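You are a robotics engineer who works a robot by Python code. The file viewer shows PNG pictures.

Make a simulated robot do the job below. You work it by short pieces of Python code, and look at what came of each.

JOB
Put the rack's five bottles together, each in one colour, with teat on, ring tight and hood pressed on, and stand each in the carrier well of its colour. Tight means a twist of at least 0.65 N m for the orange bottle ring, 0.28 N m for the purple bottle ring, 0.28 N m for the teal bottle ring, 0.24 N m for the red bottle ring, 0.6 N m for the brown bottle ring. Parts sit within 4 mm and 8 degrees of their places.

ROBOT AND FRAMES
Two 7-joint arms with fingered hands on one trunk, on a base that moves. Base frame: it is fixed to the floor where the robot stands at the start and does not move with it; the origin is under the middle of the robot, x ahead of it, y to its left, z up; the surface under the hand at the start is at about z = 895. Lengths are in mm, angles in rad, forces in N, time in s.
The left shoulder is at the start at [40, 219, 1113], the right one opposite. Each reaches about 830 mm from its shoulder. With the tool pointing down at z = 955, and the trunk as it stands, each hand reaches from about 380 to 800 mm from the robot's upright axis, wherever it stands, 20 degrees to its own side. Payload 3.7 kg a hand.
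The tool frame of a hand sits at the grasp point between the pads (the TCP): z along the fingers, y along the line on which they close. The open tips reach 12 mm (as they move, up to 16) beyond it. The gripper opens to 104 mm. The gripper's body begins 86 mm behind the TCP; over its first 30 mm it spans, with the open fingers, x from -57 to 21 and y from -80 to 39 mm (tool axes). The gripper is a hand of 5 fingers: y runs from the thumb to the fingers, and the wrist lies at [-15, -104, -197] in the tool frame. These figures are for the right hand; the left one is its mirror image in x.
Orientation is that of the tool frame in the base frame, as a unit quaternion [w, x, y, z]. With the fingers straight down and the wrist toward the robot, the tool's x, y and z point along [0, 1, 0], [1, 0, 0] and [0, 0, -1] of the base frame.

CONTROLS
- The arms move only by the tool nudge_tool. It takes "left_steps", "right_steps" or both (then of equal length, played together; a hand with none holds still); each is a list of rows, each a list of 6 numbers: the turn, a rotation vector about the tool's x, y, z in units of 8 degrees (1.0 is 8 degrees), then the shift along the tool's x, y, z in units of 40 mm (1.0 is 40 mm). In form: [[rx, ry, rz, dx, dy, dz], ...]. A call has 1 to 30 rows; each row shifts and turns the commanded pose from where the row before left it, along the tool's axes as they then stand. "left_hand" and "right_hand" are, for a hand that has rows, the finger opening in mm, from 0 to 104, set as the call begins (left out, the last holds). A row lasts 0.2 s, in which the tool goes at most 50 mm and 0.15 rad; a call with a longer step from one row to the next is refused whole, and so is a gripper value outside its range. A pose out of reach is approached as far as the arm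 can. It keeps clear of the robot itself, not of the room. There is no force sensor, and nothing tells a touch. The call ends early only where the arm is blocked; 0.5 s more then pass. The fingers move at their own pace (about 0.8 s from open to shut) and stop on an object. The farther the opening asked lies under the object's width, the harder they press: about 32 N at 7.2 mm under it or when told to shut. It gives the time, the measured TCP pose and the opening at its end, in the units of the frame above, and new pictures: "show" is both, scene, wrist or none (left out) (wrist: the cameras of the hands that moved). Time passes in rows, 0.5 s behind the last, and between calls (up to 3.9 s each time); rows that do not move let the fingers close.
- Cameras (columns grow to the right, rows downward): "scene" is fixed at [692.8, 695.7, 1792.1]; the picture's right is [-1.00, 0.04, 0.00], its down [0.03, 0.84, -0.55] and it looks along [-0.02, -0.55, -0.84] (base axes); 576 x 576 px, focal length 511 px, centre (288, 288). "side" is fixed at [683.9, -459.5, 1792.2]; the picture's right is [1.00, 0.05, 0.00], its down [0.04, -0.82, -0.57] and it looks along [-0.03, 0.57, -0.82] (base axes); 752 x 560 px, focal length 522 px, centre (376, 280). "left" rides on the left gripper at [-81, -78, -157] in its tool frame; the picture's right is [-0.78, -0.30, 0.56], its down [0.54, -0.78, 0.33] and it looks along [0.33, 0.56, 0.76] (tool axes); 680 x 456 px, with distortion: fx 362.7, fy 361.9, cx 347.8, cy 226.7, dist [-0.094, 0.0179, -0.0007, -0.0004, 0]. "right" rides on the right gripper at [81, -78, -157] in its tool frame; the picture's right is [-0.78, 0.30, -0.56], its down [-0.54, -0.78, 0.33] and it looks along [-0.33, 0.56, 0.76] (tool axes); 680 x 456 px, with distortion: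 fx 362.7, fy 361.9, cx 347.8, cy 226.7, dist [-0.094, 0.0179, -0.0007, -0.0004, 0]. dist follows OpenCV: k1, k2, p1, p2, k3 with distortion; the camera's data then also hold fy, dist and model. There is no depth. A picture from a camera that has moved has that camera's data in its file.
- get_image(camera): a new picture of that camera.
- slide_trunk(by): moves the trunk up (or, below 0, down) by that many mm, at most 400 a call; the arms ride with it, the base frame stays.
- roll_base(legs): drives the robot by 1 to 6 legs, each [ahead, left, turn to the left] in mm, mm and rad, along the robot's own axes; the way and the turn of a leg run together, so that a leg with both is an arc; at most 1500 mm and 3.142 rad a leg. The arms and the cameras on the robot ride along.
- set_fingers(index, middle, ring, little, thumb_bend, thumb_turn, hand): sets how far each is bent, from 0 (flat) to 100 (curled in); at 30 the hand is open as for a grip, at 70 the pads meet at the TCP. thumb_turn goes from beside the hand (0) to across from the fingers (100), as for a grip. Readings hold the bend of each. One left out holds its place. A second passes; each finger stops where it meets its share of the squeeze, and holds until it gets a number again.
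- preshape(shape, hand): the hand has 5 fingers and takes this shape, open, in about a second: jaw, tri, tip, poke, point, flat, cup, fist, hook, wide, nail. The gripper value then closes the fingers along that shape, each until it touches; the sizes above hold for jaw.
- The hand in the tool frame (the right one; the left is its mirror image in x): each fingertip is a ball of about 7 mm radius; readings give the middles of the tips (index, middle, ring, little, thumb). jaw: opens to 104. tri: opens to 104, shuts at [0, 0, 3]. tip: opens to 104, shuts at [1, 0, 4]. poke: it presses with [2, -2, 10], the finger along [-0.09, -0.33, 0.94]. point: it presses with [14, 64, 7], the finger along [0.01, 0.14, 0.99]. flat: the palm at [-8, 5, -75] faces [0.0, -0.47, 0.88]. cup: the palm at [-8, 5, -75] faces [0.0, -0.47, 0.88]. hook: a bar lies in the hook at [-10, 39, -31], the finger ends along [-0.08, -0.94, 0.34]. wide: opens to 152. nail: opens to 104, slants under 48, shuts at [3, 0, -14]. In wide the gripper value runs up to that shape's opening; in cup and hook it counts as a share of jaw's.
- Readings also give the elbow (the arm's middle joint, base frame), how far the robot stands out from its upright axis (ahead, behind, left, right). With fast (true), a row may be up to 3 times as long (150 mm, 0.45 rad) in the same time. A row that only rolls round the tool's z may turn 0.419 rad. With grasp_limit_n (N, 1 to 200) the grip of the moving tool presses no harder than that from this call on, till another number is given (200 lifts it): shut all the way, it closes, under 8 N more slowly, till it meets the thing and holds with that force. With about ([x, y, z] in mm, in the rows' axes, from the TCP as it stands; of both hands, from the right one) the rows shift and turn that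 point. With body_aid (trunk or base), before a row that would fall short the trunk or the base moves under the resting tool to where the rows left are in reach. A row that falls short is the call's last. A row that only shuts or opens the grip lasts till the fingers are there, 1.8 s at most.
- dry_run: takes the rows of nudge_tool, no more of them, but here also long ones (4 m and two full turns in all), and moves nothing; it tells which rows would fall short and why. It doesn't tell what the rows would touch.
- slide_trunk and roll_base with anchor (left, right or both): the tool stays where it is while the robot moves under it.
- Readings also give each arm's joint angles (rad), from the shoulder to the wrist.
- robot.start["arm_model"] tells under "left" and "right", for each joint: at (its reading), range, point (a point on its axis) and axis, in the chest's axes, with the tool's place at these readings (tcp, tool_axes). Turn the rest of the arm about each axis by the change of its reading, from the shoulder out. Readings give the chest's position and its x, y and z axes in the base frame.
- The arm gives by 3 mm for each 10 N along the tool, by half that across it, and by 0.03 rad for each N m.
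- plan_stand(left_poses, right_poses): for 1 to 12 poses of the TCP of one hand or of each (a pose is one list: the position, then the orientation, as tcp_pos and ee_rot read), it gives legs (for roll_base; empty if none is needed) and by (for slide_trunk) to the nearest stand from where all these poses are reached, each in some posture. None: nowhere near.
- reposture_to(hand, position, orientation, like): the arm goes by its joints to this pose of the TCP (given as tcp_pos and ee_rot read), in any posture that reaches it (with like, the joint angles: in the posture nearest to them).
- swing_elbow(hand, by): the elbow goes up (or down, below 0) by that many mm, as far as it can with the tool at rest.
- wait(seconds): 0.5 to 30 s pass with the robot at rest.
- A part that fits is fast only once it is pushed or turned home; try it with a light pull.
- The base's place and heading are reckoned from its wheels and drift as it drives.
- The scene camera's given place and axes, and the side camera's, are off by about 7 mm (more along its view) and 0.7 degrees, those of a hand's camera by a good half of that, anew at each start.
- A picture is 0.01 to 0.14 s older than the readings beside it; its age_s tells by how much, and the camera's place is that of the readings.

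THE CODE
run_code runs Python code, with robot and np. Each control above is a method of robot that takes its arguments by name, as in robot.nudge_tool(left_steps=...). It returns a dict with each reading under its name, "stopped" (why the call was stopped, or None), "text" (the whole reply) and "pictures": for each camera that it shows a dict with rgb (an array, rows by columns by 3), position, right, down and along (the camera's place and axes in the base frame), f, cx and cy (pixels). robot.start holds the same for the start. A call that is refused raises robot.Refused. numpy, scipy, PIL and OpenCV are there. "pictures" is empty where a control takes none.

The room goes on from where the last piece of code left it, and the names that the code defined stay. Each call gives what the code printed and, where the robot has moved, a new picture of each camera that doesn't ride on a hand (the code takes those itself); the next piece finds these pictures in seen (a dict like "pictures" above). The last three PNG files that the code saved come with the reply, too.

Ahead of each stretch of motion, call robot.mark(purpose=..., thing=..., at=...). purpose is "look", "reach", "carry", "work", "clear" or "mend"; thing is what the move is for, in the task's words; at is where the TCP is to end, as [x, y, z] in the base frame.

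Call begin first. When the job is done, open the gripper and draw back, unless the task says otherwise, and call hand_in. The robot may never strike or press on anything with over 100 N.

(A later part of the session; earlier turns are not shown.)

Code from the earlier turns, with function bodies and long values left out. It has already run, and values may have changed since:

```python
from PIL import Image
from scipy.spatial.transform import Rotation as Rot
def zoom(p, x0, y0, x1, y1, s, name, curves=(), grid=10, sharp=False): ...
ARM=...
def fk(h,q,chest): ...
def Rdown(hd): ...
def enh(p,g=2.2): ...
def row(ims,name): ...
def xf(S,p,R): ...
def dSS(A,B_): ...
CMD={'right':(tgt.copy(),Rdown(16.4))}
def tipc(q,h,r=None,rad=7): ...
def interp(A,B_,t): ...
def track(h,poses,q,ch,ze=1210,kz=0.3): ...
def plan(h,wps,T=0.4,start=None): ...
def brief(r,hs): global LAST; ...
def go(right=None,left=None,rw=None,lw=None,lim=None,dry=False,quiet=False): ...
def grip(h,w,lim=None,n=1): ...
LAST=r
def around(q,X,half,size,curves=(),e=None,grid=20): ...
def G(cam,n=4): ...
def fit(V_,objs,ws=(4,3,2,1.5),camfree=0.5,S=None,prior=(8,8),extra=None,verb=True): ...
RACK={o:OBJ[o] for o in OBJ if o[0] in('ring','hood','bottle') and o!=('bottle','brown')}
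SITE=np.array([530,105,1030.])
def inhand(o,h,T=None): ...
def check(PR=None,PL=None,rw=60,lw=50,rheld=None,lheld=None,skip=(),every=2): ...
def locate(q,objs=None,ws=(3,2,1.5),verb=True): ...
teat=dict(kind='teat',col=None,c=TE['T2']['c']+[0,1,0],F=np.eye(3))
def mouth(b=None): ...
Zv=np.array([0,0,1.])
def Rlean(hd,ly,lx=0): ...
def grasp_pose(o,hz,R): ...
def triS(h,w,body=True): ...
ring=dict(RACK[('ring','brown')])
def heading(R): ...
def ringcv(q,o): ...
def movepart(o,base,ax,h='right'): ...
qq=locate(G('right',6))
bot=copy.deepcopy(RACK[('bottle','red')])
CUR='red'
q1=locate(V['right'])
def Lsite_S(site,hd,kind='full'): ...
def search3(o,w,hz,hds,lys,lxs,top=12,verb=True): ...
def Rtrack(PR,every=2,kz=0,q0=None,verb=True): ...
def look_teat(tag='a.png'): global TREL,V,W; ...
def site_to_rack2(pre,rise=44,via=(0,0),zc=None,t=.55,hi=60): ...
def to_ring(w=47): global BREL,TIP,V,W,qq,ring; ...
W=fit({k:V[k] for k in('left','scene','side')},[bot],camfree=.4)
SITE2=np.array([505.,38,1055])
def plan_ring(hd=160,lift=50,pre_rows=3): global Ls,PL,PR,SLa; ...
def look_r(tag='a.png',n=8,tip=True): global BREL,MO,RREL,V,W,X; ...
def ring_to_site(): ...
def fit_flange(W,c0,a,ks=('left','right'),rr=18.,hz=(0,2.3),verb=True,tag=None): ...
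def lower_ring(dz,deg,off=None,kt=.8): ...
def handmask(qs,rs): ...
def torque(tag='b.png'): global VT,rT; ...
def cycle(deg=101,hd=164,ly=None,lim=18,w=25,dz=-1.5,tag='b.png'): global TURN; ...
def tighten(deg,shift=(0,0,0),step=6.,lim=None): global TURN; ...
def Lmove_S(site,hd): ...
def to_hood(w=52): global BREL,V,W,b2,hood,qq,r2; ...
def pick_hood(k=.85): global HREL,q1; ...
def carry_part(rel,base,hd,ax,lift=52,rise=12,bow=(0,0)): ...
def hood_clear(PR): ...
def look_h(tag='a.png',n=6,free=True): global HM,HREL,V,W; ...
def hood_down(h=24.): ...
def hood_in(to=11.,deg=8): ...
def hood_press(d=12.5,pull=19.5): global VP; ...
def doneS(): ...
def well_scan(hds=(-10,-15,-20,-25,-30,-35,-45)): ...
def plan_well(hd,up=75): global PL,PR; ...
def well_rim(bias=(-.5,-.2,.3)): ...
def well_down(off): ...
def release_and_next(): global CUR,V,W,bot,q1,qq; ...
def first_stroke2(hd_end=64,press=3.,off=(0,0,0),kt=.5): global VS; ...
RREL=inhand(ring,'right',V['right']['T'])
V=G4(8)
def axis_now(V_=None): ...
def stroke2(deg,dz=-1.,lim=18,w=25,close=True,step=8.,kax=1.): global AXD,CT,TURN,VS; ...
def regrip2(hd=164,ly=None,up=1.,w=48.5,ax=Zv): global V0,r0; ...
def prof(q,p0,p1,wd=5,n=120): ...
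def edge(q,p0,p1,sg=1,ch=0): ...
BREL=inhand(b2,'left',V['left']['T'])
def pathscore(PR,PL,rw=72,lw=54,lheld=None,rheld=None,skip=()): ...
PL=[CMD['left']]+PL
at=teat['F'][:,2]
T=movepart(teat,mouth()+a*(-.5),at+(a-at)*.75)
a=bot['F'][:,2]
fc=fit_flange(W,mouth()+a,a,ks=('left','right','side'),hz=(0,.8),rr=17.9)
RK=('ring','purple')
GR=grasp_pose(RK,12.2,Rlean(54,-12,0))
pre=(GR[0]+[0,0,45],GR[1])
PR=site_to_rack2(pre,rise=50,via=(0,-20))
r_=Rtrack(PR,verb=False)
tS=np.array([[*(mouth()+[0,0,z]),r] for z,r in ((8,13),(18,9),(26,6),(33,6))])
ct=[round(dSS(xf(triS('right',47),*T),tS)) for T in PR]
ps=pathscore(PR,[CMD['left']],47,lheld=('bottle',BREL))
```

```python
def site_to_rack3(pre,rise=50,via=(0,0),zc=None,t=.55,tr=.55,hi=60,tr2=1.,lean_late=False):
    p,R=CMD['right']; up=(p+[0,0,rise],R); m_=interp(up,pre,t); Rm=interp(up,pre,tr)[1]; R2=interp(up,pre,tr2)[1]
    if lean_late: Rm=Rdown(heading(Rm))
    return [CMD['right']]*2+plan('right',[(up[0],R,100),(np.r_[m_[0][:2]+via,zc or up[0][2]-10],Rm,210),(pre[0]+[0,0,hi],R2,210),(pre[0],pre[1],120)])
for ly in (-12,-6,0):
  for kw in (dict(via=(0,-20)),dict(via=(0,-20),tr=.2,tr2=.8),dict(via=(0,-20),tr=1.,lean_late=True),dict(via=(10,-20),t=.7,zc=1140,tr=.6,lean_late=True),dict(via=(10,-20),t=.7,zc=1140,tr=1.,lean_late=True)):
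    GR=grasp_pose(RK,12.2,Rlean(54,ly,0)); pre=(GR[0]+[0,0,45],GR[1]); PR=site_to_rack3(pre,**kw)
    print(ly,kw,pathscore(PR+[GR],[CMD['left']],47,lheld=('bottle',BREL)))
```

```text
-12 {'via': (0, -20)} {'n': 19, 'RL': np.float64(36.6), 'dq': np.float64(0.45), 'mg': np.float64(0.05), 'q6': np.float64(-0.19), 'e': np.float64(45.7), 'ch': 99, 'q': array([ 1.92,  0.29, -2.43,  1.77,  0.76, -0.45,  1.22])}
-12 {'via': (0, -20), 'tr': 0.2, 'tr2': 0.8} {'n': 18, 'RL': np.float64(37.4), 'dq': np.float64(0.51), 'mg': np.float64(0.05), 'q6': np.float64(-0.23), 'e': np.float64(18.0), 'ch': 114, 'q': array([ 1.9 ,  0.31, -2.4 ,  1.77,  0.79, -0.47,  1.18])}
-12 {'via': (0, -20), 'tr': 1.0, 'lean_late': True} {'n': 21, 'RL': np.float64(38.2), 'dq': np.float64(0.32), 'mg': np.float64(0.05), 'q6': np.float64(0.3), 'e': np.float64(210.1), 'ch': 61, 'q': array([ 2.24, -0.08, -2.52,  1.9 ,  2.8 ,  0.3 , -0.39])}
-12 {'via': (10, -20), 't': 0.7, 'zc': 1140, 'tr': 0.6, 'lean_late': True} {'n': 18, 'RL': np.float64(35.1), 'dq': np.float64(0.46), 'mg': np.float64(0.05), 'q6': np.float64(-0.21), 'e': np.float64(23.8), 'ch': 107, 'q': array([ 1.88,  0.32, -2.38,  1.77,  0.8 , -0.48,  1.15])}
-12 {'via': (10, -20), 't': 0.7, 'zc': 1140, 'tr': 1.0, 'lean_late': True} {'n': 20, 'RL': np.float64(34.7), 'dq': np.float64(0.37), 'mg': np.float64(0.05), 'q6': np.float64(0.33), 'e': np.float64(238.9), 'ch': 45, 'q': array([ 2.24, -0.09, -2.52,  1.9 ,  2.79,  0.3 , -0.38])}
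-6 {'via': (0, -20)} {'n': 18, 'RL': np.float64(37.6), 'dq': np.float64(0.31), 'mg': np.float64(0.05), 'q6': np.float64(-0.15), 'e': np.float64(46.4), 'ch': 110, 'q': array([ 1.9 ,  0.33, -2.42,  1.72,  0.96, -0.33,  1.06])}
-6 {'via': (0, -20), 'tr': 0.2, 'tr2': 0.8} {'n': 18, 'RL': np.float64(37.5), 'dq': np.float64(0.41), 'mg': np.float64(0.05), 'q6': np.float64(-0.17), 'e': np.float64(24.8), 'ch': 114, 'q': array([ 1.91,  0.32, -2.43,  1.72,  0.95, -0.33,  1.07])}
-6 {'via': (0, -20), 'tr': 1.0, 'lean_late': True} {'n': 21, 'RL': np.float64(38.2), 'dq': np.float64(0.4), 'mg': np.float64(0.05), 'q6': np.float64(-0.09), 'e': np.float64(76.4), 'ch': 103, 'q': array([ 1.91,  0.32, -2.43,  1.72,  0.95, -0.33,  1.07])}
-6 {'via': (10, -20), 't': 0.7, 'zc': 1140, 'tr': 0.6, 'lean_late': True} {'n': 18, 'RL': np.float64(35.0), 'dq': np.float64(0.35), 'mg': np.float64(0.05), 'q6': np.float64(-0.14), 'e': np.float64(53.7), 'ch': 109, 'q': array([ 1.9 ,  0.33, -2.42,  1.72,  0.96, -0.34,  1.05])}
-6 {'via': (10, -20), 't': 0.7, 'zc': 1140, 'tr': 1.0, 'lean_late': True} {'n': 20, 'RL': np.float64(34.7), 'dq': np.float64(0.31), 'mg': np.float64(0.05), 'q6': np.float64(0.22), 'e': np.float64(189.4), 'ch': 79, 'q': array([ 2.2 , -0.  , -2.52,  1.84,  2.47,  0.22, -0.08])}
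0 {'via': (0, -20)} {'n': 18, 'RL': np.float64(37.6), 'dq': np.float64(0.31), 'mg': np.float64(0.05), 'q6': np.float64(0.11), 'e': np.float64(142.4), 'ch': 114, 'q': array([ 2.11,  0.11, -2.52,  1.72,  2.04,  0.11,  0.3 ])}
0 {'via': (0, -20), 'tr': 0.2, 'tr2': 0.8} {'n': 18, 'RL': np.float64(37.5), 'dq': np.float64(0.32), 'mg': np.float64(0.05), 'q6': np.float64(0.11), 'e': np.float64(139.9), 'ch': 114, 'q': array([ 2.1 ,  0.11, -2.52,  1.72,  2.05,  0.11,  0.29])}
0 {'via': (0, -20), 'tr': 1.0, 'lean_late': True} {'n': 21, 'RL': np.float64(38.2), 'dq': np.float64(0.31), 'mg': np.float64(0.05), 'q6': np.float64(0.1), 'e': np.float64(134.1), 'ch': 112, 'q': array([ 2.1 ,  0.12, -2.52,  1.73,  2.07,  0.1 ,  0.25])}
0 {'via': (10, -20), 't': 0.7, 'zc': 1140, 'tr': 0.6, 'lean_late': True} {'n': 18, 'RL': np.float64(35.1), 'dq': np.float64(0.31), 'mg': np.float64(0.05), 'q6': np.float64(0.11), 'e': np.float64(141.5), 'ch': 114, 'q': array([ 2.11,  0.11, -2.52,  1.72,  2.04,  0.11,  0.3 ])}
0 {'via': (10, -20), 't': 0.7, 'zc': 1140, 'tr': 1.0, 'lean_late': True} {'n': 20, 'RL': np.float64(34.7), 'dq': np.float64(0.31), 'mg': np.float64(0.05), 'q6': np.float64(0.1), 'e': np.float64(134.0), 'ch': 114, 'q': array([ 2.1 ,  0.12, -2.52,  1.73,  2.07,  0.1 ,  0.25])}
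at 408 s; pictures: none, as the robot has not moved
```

```python
track0=track
def track(h,poses,q,ch,ze=1210,kz=0.3):
    Q=[];err=0;m=ARM[h];lo=m['rg'][:,0]+.05;hi=m['rg'][:,1]-.05; sl=m['rg'][2,0]+.36; sh=m['rg'][2,1]-.36
    for p,R in poses:
        for it in range(5):
            pp,RR,pts,axs=fk(h,q,ch); e=np.r_[(p-pp)/300,Rot.from_matrix(R@RR.T).as_rotvec()]
            J=np.r_[np.cross(axs,pp-pts).T/300,axs.T]; Jp=J.T@np.linalg.inv(J@J.T+1e-4*np.eye(6)); N=np.eye(7)-Jp@J
            je=np.r_[np.cross(axs[:3],pts[3]-pts[:3])[:,2],np.zeros(4)]/300
            q=q+Jp@e+N@(je*kz*(ze-pts[3,2])/300)
            v=np.clip(q[2],sl,sh)-q[2]
            if v and it<3: q=q+N[:,2]*np.clip(v/(N[2,2]+.02),-.4,.4)
            q=np.clip(q,lo,hi)
        pp,RR,pts,axs=fk(h,q,ch); err=max(err,np.linalg.norm(p-pp),300*np.linalg.norm(Rot.from_matrix(R@RR.T).as_rotvec())); Q.append(q)
    return np.array(Q),err,pts
GR=grasp_pose(RK,12.2,Rlean(54,-12,0)); pre=(GR[0]+[0,0,45],GR[1])
for kw in (dict(via=(0,-20)),dict(via=(0,-20),tr=.3,tr2=.85),dict(via=(0,-20),tr=.8)):
    PR=site_to_rack3(pre,**kw); print(kw,pathscore(PR+[GR],[CMD['left']],47,lheld=('bottle',BREL)))
PR=site_to_rack3(pre,via=(0,-20),tr=.55); Rtrack(PR,every=1); r=go(right=PR,dry=True)
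```

```text
{'via': (0, -20)} {'n': 19, 'RL': np.float64(36.6), 'dq': np.float64(0.27), 'mg': np.float64(0.36), 'q6': np.float64(-0.56), 'e': np.float64(0.0), 'ch': 114, 'q': array([ 1.77,  0.42, -2.21,  1.77,  0.86, -0.6 ,  0.94])}
{'via': (0, -20), 'tr': 0.3, 'tr2': 0.85} {'n': 18, 'RL': np.float64(37.4), 'dq': np.float64(0.31), 'mg': np.float64(0.36), 'q6': np.float64(-0.53), 'e': np.float64(0.0), 'ch': 114, 'q': array([ 1.76,  0.42, -2.2 ,  1.77,  0.86, -0.6 ,  0.93])}
{'via': (0, -20), 'tr': 0.8} {'n': 20, 'RL': np.float64(37.6), 'dq': np.float64(0.22), 'mg': np.float64(0.36), 'q6': np.float64(-0.59), 'e': np.float64(0.0), 'ch': 108, 'q': array([ 1.77,  0.42, -2.21,  1.77,  0.86, -0.6 ,  0.94])}
0 [ 532.  102. 1150.] q [ 2.05  0.03 -1.79  1.41  2.32 -0.91 -0.54] el [ 490. -274. 1373.] mg 43 e 0.0
1 [ 532.  102. 1150.] q [ 2.05  0.03 -1.79  1.41  2.32 -0.91 -0.54] el [ 490. -274. 1373.] mg 43 e 0.0
2 [ 532.  102. 1155.] q [ 2.06  0.03 -1.79  1.4   2.33 -0.92 -0.54] el [ 489. -274. 1375.] mg 43 e 0.0
3 [ 532.  102. 1168.] q [ 2.08  0.03 -1.77  1.38  2.34 -0.95 -0.54] el [ 486. -273. 1380.] mg 43 e 0.0
4 [ 533.  101. 1186.] q [ 2.1   0.03 -1.75  1.36  2.36 -0.98 -0.54] el [ 483. -274. 1387.] mg 43 e 0.0
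5 [ 541.   87. 1196.] q [ 2.13  0.07 -1.76  1.39  2.35 -0.98 -0.5 ] el [ 479. -288. 1395.] mg 47 e 0.0
6 [ 557.   60. 1196.] q [ 2.17  0.16 -1.82  1.47  2.32 -0.92 -0.41] el [ 474. -315. 1405.] mg 54 e 0.0
7 [ 575.   27. 1194.] q [ 2.22  0.24 -1.89  1.56  2.27 -0.86 -0.31] el [ 465. -344. 1415.] mg 59 e 0.0
8 [ 594.   -5. 1189.] q [ 2.27  0.31 -1.97  1.64  2.22 -0.8  -0.21] el [ 455. -367. 1423.] mg 60 e 0.0
9 [ 609.  -28. 1171.] q [ 2.3   0.35 -2.06  1.7   2.14 -0.72 -0.1 ] el [ 449. -381. 1427.] mg 51 e 0.0
10 [ 622.  -44. 1140.] q [ 2.32  0.35 -2.17  1.76  2.05 -0.6   0.02] el [ 448. -382. 1428.] mg 39 e 0.0
11 [ 635.  -58. 1105.] q [ 2.26  0.37 -2.21  1.81  1.82 -0.56  0.24] el [ 458. -387. 1412.] mg 36 e 0.0
12 [ 647.  -72. 1071.] q [ 2.17  0.4  -2.21  1.83  1.55 -0.57  0.47] el [ 472. -396. 1388.] mg 36 e 0.0
13 [ 658.  -84. 1039.] q [ 2.08  0.43 -2.21  1.84  1.33 -0.59  0.66] el [ 483. -402. 1364.] mg 36 e 0.0
14 [ 663.  -90. 1011.] q [ 2.01  0.44 -2.21  1.84  1.19 -0.61  0.76] el [ 491. -403. 1343.] mg 36 e 0.0
15 [663. -90. 989.] q [ 1.95  0.44 -2.21  1.83  1.1  -0.61  0.82] el [ 498. -403. 1327.] mg 36 e 0.0
16 [663. -90. 973.] q [ 1.9   0.43 -2.21  1.82  1.04 -0.6   0.85] el [ 502. -401. 1315.] mg 36 e 0.0
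17 [663. -90. 966.] q [ 1.89  0.43 -2.21  1.82  1.01 -0.6   0.86] el [ 503. -401. 1310.] mg 36 e 0.0
every row is in reach
right fingertips at the last pose, as now bent (base frame): [[667.0, -70.0, 960.0], [680.0, -82.0, 963.0], [669.0, -98.0, 1035.0], [678.0, -104.0, 1043.0], [655.0, -101.0, 962.0]]
at 408 s; pictures: scene, side
```

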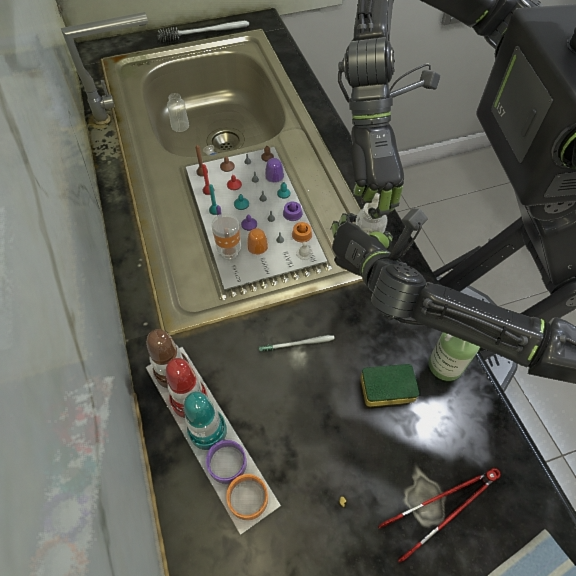

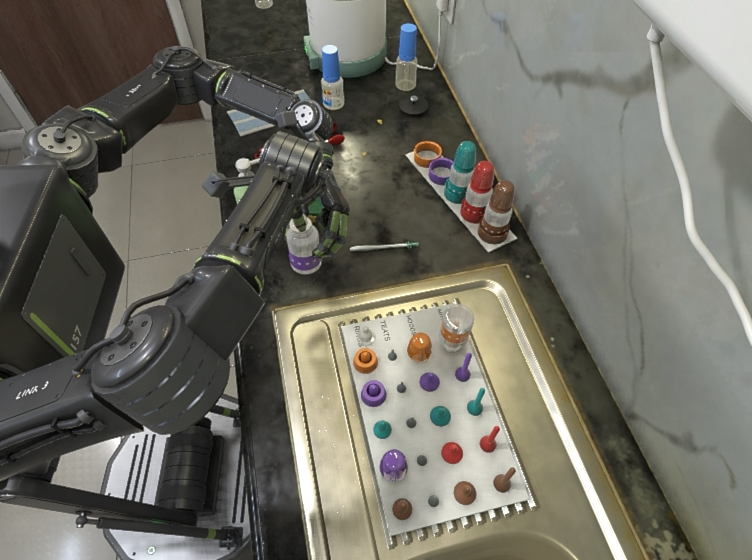

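```python
to_ring()
```

```text
t412.9 R tcp [663.9, -91.6, 964.8] err [ 0.6 -1.3 -1.6] mrad [-2. -3. -1.] w 48.0 q [ 1.88  0.44 -2.2   1.81  1.02 -0.61  0.85] el [ 499. -405. 1307.] z1228.0 
t412.9 L tcp [531.3, 107.0, 1080.9] err [-0.2 -0.9  2. ] mrad [-3.  2. -3.] w 41.9 q [ 1.19  1.21 -1.25  1.82  2.41 -0.96 -0.03] el [ 255.  427. 1183.] z1228.0 
locate n 670 cost/n 0.026 true-read [1.3 0.1 0.2] true-cmd [ 2.1 -0.2 -0.8] mrad [-3.2 -2.5 -1.9]
ring purple c [663.3 -91.3 905.7] axis [0. 0. 1.] moved [-0.3 -0.   0.4 -0.   0.1] sd [0.3 0.1 0.4 0.4 0.3] n {'right': 188}
  cost/n 0.044 cam off {'right': [-0.0, 0.0]}
bottle purple c [ 528.7  100.7 1032.6] axis [0.01 0.05 1.  ] moved [ 0.3 -0.5  0.1 -1.1  0.6] sd [0.3 0.3 0.4 0.7 0.2] n {'left': 121, 'scene': 22, 'side': 101}
teat None c [ 531.1  103.6 1131.9] axis [0.02 0.01 1.  ] moved [ 1.4 -1.8 -2.7  0.9  0. ] sd [0.3 0.4 0.3 0.4 0.2] n {'left': 153, 'scene': 43, 'side': 45}
  cost/n 0.106 cam off {'left': [-0.1, -0.4], 'scene': [0.2, 0.5], 'side': [-0.8, -0.4]}
teat-mouth [ 0.9 -2.1 -1.8]
at 413 s; pictures: scene, side, a.png
```

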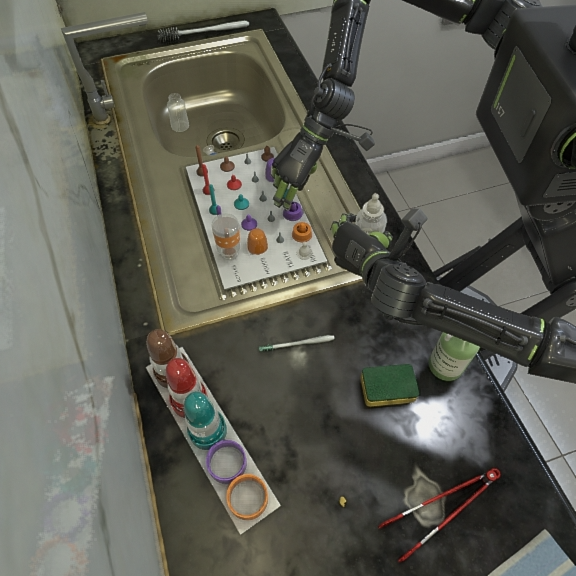

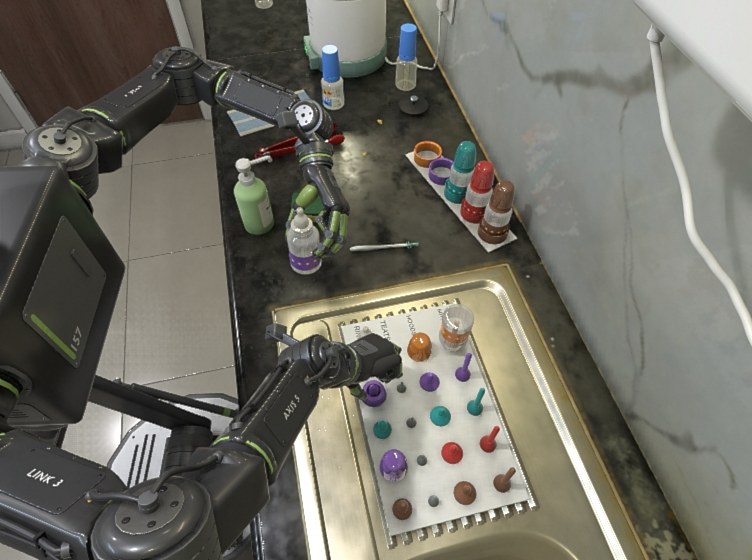

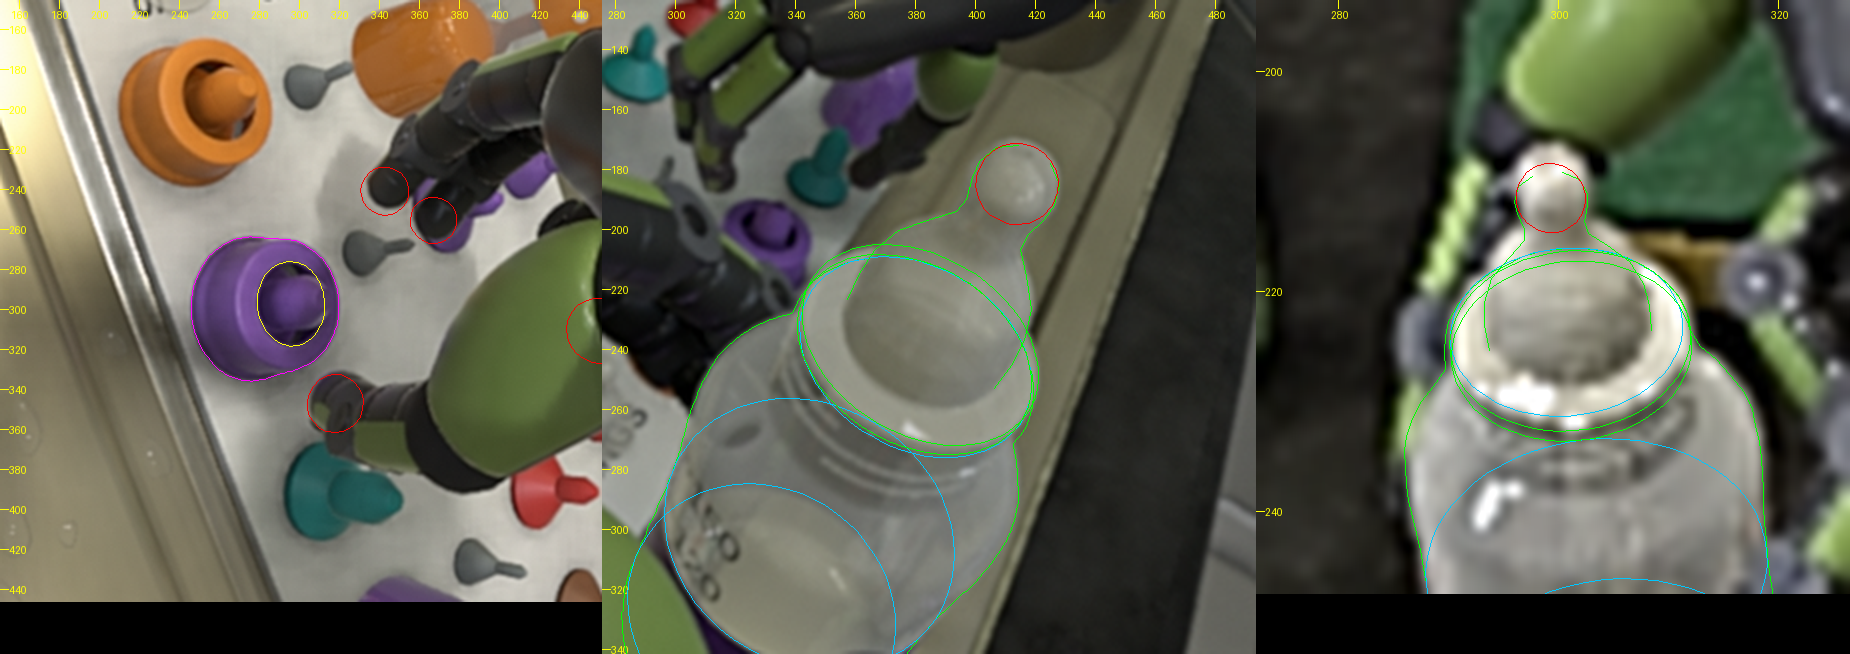

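```python
def pick_ring2(k=.9,dz=0.):
    global q1,RREL,qq
    objs=[o for k_,o in RACK.items() if k_[0]!='teat']
    p,R=CMD['right']; dxy=(qq['T'][0]-p)*[1,1,0]; G_=GR[0]+(ring['c']-RACK[RK]['c'])*[.6,.6,0]; tgt=G_-dxy*k
    robot.mark(purpose='reach',thing=CUR+' bottle ring',at=tgt.tolist())
    go(right=plan('right',[(np.r_[tgt[:2],p[2]-10],R,45),(tgt+[0,0,17],R,50)],T=.2))
    qq=locate(G('right',6),objs=objs); dxy=(qq['T'][0]-CMD['right'][0]); tgt=G_-dxy*[k,k,0]+[0,0,dz]; print('   shift',(tgt-CMD['right'][0]).round(1))
    go(right=plan('right',[(tgt+[0,0,11],R,35),(tgt,R,40)],T=.2))
    grip('right',25,18)
    q1=locate(G('right',6),objs=[o for k_,o in RACK.items() if k_[0]!='teat' and k_!=RK]); ring['prior']=(2,2); fit({'right':q1},[ring],ws=(2.5,1.5),camfree=.1); RREL=inhand(ring,'right',q1['T']); print('RREL',RREL[0].round(1),RREL[1][:,2].round(3))
    row([around(q1,ring['c']+[0,0,15],70,700,ringcv(q1,ring)+tipc(q1,'right'),e=1.),Image.fromarray(q1['rgb'])],'a.png'); RACK.pop(RK)
pick_ring2()
plan_ring(163,54)
PR=carry_part(RREL,SITE2+[0,-2,151],163,Zv,lift=54,rise=14,bow=(0,-20))
print(Rtrack(PR,verb=False)); check(PR,PL,rw=42,lw=54,rheld=('ring',RREL),lheld=('full',BREL))
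```

```text
t414.1 R tcp [663.3, -89.4, 936.5] err [ 2.   0.7 -1.9] mrad [-0. -3. -1.] w 48.0 q [ 1.8   0.43 -2.18  1.79  0.91 -0.62  0.9 ] el [ 507. -401. 1284.] z1228.0 
locate n 716 cost/n 0.032 true-read [ 1.6 -0.1 -0.5] true-cmd [ 2.4  1.4 -2.3] mrad [-3.2 -2.7 -0. ]
   shift [ -0.3  -1.5 -17. ]
t415.4 R tcp [661.1, -90.1, 920.0] err [ 0.1  1.5 -1.4] mrad [-0. -3. -1.] w 48.0 q [ 1.76  0.43 -2.2   1.78  0.85 -0.61  0.94] el [ 508. -400. 1273.] z1228.7 
t416.7 R tcp [661.1, -89.8, 920.4] err [ 0.1  1.8 -1. ] mrad [-0. -3. -1.] w 35.3 q [ 1.76  0.43 -2.2   1.78  0.85 -0.61  0.94] el [ 508. -400. 1273.] z1228.8 
   tips [7.7, 25.9, 4.0] [-9.1, 25.0, 2.9] [-0.4, -23.9, 3.1] [55.0, 57.0, 98.0, 99.0, 56.0, 100.0]
locate n 567 cost/n 0.036 true-read [ 1.  -0.3  0. ] true-cmd [ 1.3  1.6 -0.3] mrad [-1.6 -3.  -0.9]
ring purple c [663.9 -89.9 905.4] axis [-0.01 -0.    1.  ] moved [ 0.5  1.4 -0.2  0.2 -0.4] sd [0.4 0.1 0.4 0.5 0.4] n {'right': 164}
  cost/n 0.077 cam off {'right': [-0.0, 0.0]}
RREL [ 2.   1.  15.6] [-0.21 -0.01 -0.98]
(np.float64(0.3205237837982393), np.float64(0.35998614300808773), np.float64(1.2695204917227046e-09), array([ 1.92,  0.08, -1.46,  1.23,  2.5 , -1.58, -1.53]), array([ 503.37, -288.44, 1340.09]), np.float64(-0.5122838335363981))
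19 rows
  R-L [147, 147, 148, 144, 127, 108, 89, 75, 63, 60, 51, 40, 30, 23, 18, 10, 2, -5, -8]
  R-rack [-22, -22, -18, 11, 48, 89, 127, 157, 185, 213, 236, 249, 256, 264, 272, 277, 278, 277, 276]
  L-rack 141  disp 53  chest 128  mgR 36  mgL 45  ikerr 0
  end R [ 1.92  0.08 -1.46  1.23  2.5  -1.58 -1.53] [ 503. -288. 1340.] L [ 1.31  0.92 -1.26  1.71  2.39 -1.24 -0.07] [ 340.  383. 1182.]
170:8/m43 160:10/m44 150:12/m46 140:15/m49 130:18/m54 120:22/m59 110:21/m66 100:18/m66 90:16/m59 80:14/m47 70:13/m34 60:10/m25
(np.float64(0.3348448057339254), np.float64(0.3483341109305864), np.float64(1.5059382628151268e-09), array([ 1.94,  0.08, -1.47,  1.22,  2.51, -1.58, -1.54]), array([ 501.68, -288.56, 1344.55]), np.float64(-0.5146123802193834))
19 rows
  R-L [147, 147, 148, 146, 132, 117, 102, 91, 80, 77, 65, 53, 41, 32, 25, 16, 6, -2, -4]
  R-rack [-22, -22, -18, 11, 48, 89, 128, 162, 190, 218, 240, 253, 261, 268, 276, 281, 281, 280, 279]
  L-rack 141  disp 53  chest 127  mgR 35  mgL 45  ikerr 0
  end R [ 1.94  0.08 -1.47  1.22  2.51 -1.58 -1.54] [ 502. -289. 1345.] L [ 1.31  0.92 -1.26  1.71  2.39 -1.24 -0.07] [ 340.  383. 1182.]
at 417 s; pictures: scene, side, a.png
```

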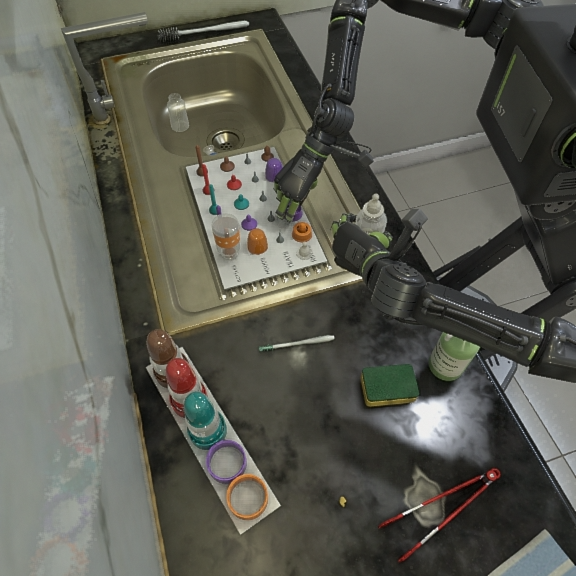

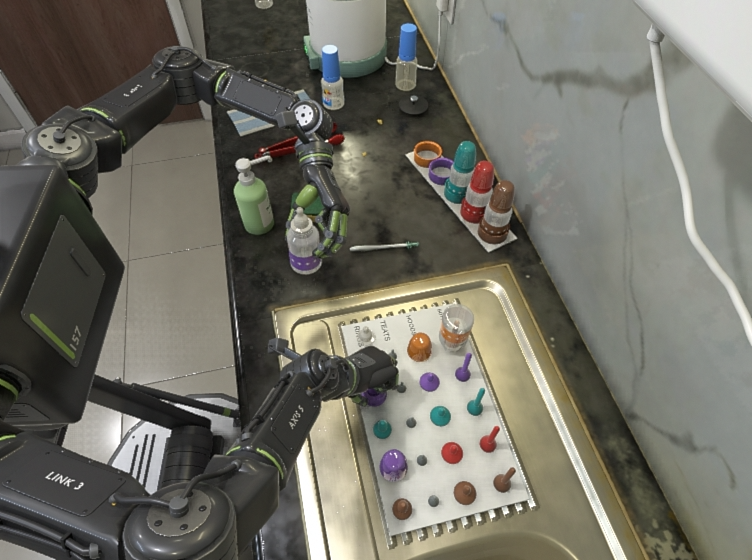

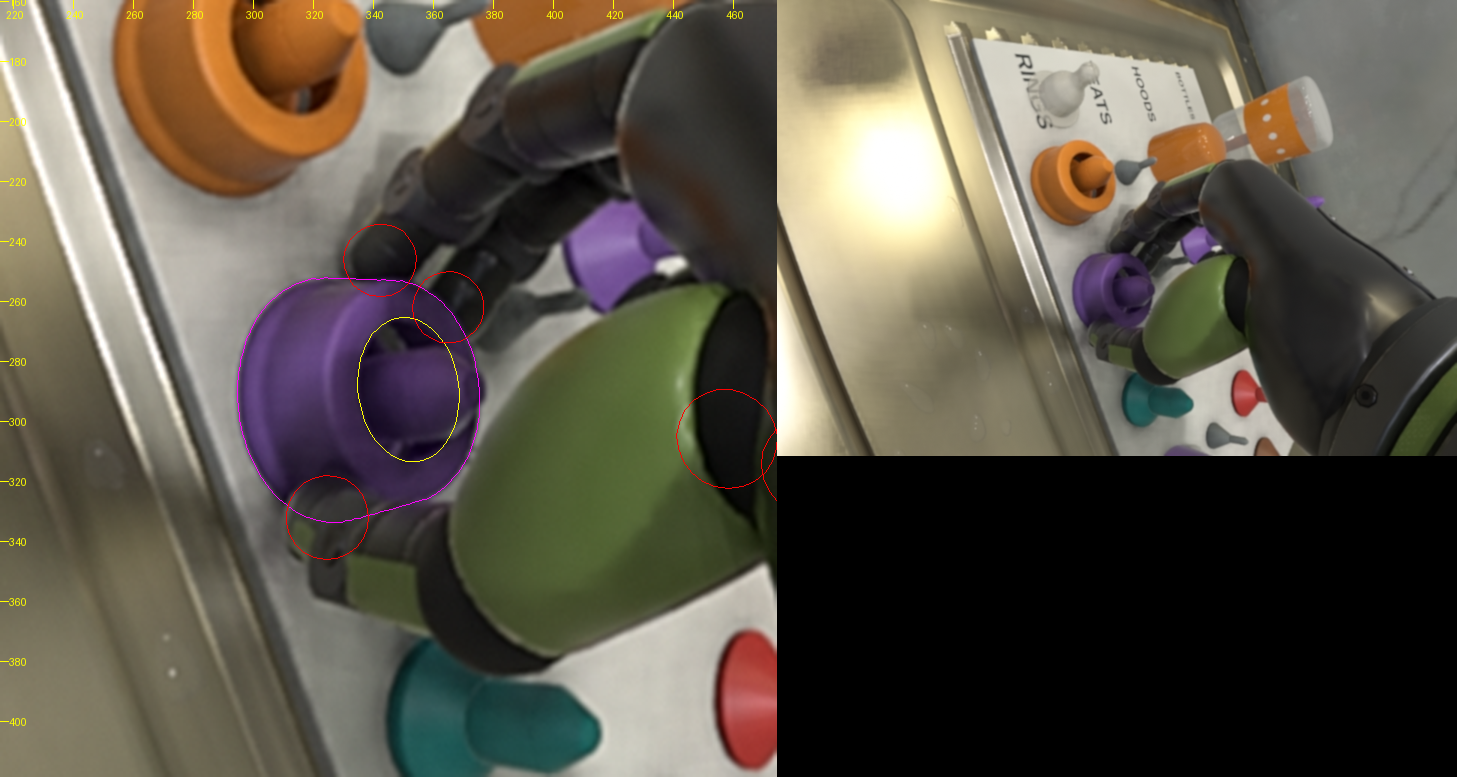

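```python
ring_to_site()
a=bot['F'][:,2]; fc=fit_flange(W,mouth()+a,a,hz=(0,.8),rr=17.9,tag='b.png'); FL=fc-mouth(); print('FL',FL.round(2)); RREL=inhand(ring,'right',V['right']['T']); print(RREL[1][:,2].round(3))
```

```text
t420.8 R tcp [506.7, 38.5, 1218.8] err [ 1.1  4.  -2.9] mrad [ 0. -1. -5.] w 34.4 q [ 1.9   0.08 -1.42  1.24  2.46 -1.59 -1.5 ] el [ 505. -293. 1334.] z1229.8 
t420.8 L tcp [506.6, 39.0, 1106.7] err [-1.6 -1.8  3.1] mrad [-6.  3.  1.] w 41.9 q [ 1.32  0.92 -1.26  1.73  2.4  -1.23 -0.06] el [ 337.  383. 1185.] z1229.8 
mouth [ 505.3   36.  1159.5] ax [ 0.02 -0.01  1.  ] | ring [ 504.8   39.1 1201.4] ax [ 0.01 -0.02  1.  ] | ring-mouth [-1.4  3.5 41.8] in hand [ 3.1  1.3 16.7]
  tip right [319.  296.4] [0.2 5.5 0. ]  tip left [409.7 176.5] [ 1.  -2.4  0. ]
flange [ 505.1   36.4 1160.2] n [83, 67] cost/n 0.084 sd [0.06 0.08 0.1 ]
FL [-0.22  0.39  0.72]
[-0.19 -0.03 -0.98]
at 421 s; pictures: scene, side, a.png, b.png
```

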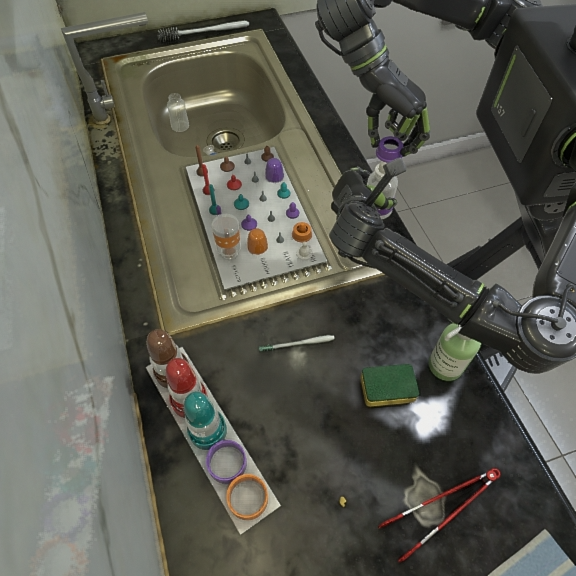

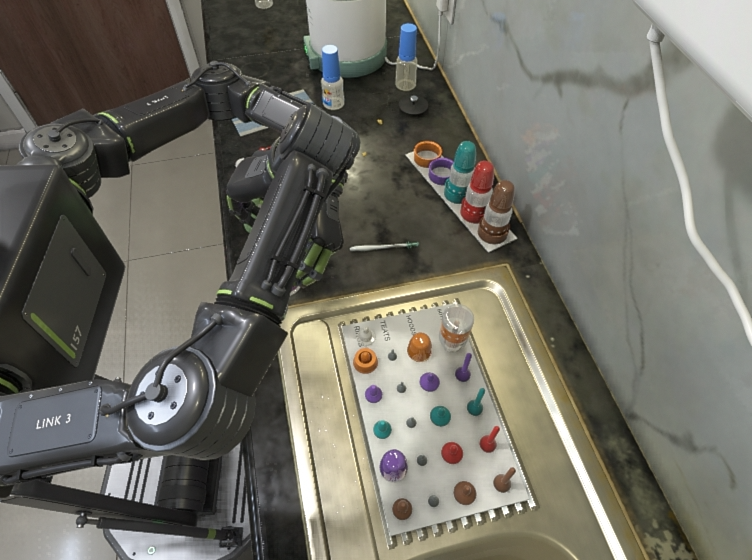

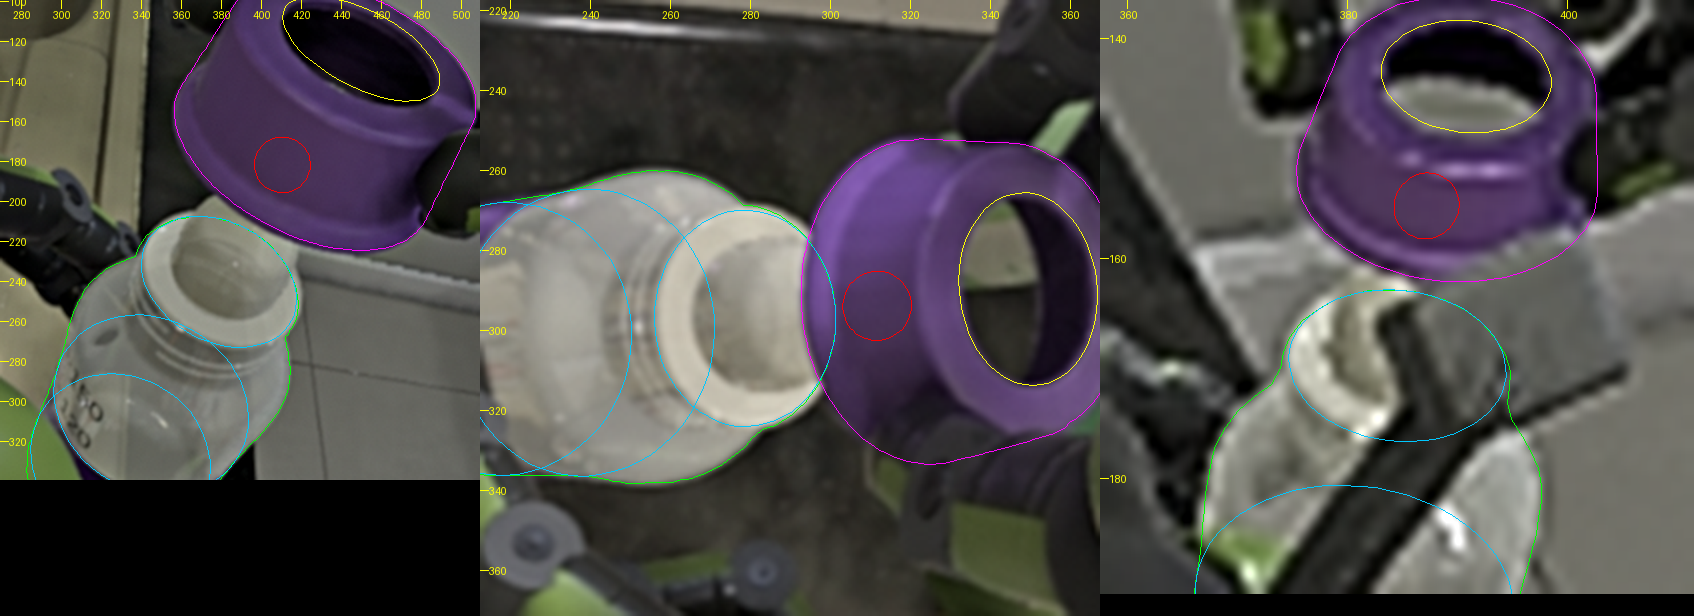

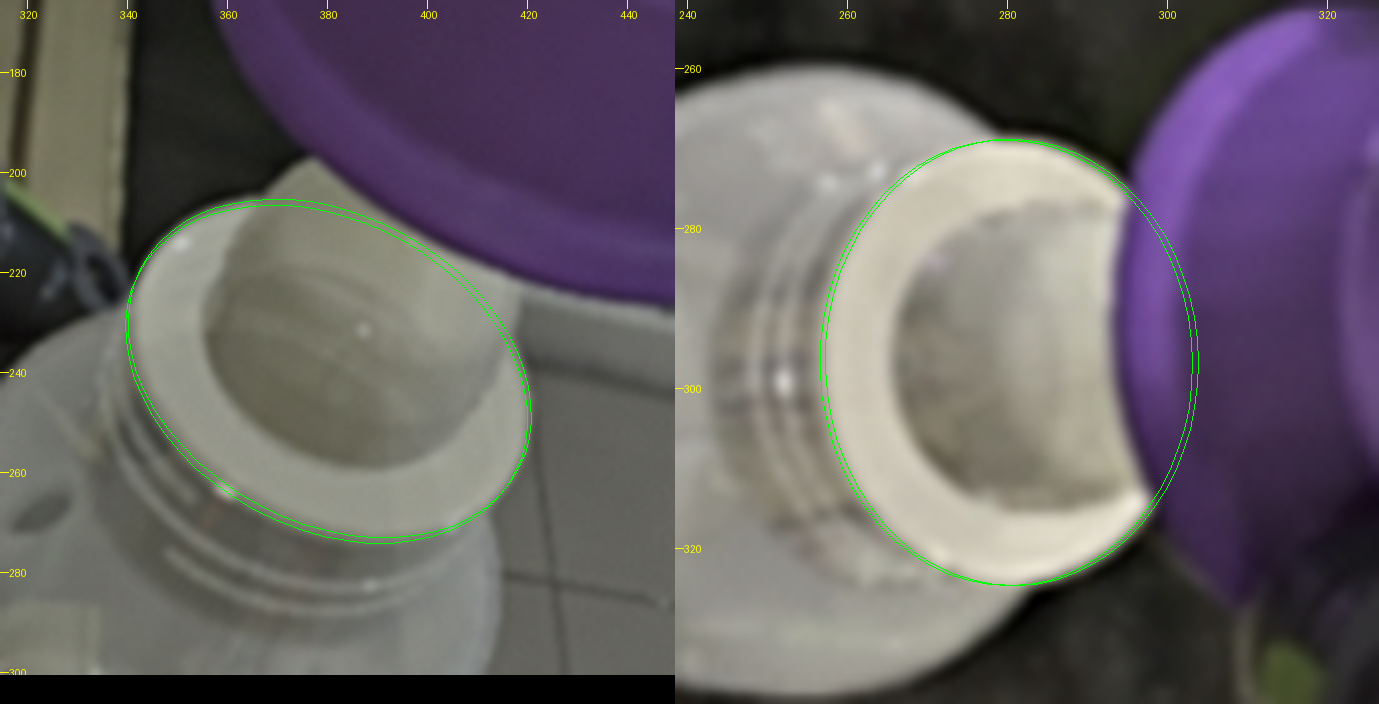

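```python
T=movepart(ring,mouth()+[0,.1,0]+a*7.,a)
robot.mark(purpose='carry',thing=CUR+' bottle ring',at=T[0].tolist())
go(right=plan('right',[(T[0]+a*24,T[1],40),(T[0],T[1],40)])); brief(LAST,['left']); look_r()
RREL=inhand(ring,'right',V['right']['T']); look_r(None)
```

```text
t422.7 R tcp [505.7, 34.0, 1185.0] err [-0.7  2.3 -1.8] mrad [ 1. -7. -8.] w 34.0 q [ 1.86  0.1  -1.46  1.3   2.43 -1.53 -1.51] el [ 510. -295. 1318.] z1225.7 
t422.7 L tcp [506.6, 38.9, 1107.1] err [-1.6 -1.9  3.5] mrad [-6. -0. -1.] w 41.9 q [ 1.32  0.92 -1.26  1.73  2.4  -1.23 -0.06] el [ 335.  384. 1182.] z1225.7 
mouth [ 505.1   35.6 1160. ] ax [ 0.02 -0.01  1.  ] | ring [ 504.7   35.4 1168.4] ax [0.02 0.03 1.  ] | ring-mouth [-0.5 -0.   8.3] in hand [ 2.6  1.3 16.4]
  tip right [355.8 289.4] [-0.1 -0.6  0. ]  tip left [411.4 184.7] [-0.4  1.9  0. ]
mouth [ 505.1   35.6 1160. ] ax [ 0.02 -0.01  1.  ] | ring [ 504.7   35.5 1168.3] ax [0.02 0.03 1.  ] | ring-mouth [-0.5 -0.1  8.3] in hand [ 2.6  1.3 16.4]
  tip right [355.8 289.5] [ 0.  -0.6  0. ]  tip left [411.3 184.8] [-0.3  1.9  0. ]
at 423 s; pictures: scene, side, a.png
```

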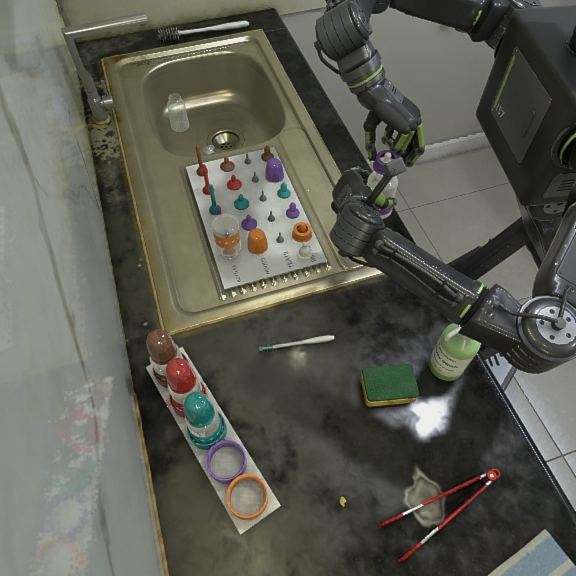

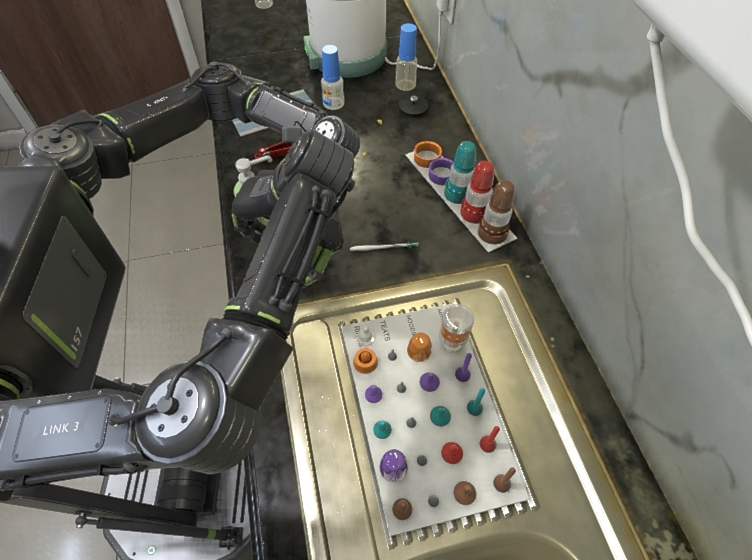

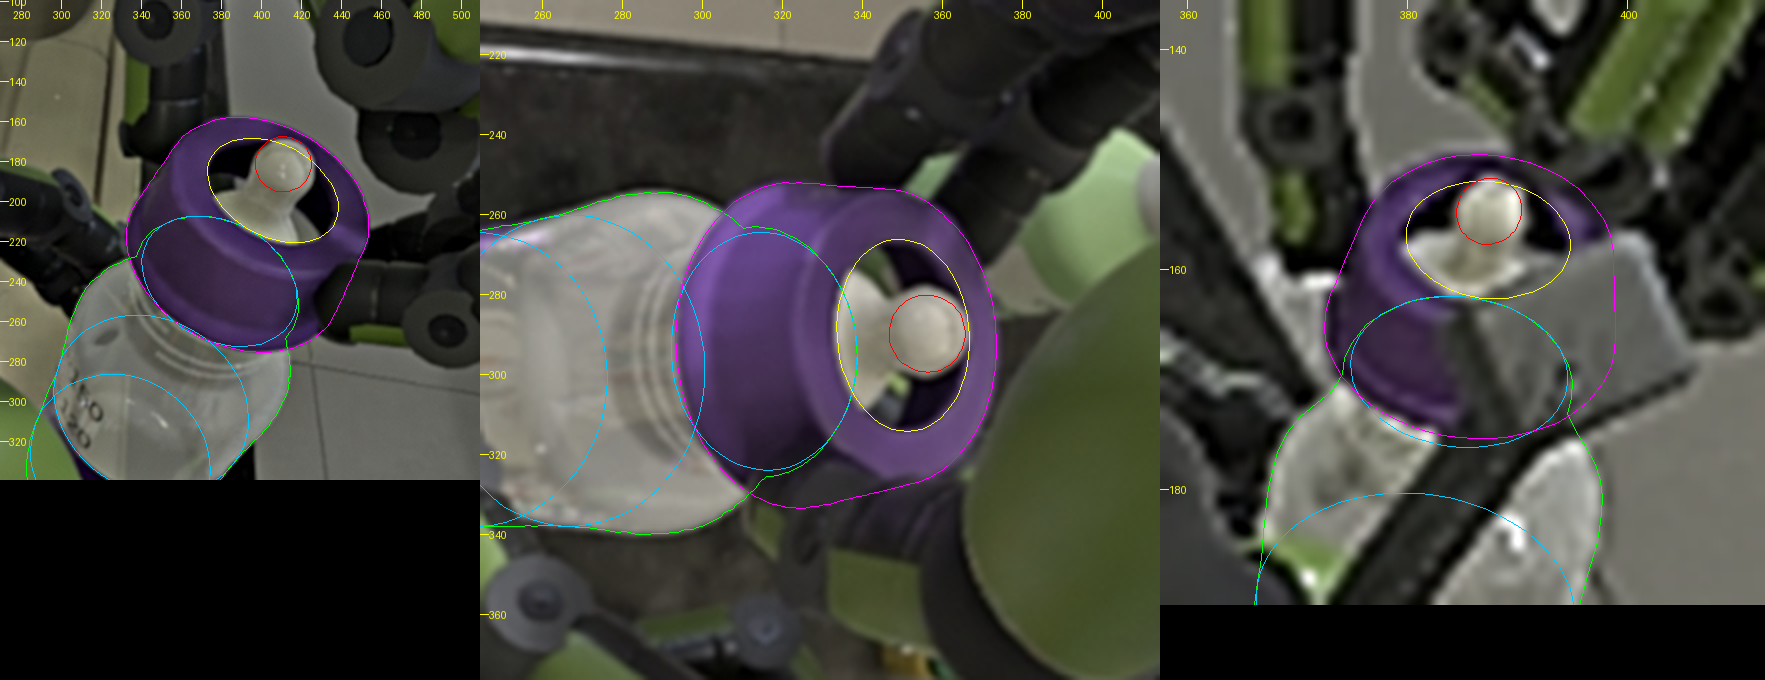

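```python
lower_ring(10,8,off=(-.5,-.1,0),kt=.3)
```

```text
t424.2 R tcp [506.2, 34.7, 1175.2] err [ 0.2  3.3 -1.6] mrad [-3.  0. -4.] w 34.0 q [ 1.84  0.16 -1.47  1.4   2.4  -1.41 -1.39] el [ 509. -312. 1315.] z1225.7 
t424.2 L tcp [506.7, 38.8, 1106.9] err [-1.5 -2.   3.3] mrad [-4.  1.  0.] w 42.0 q [ 1.32  0.92 -1.26  1.73  2.4  -1.23 -0.06] el [ 335.  384. 1182.] z1225.7 
mouth [ 505.5   35.8 1159.7] ax [ 0.03 -0.01  1.  ] | ring [ 505.4   35.6 1157.5] ax [0.04 0.04 1.  ] | ring-mouth [-0.1 -0.3 -2.2] in hand [ 3.1  0.6 16.9]
  tip right [370.7 287.3] [-0.5 -0.4  0. ]  tip left [401.1 187.2] [1.6 5.3 0. ]
at 424 s; pictures: scene, side, a.png
```

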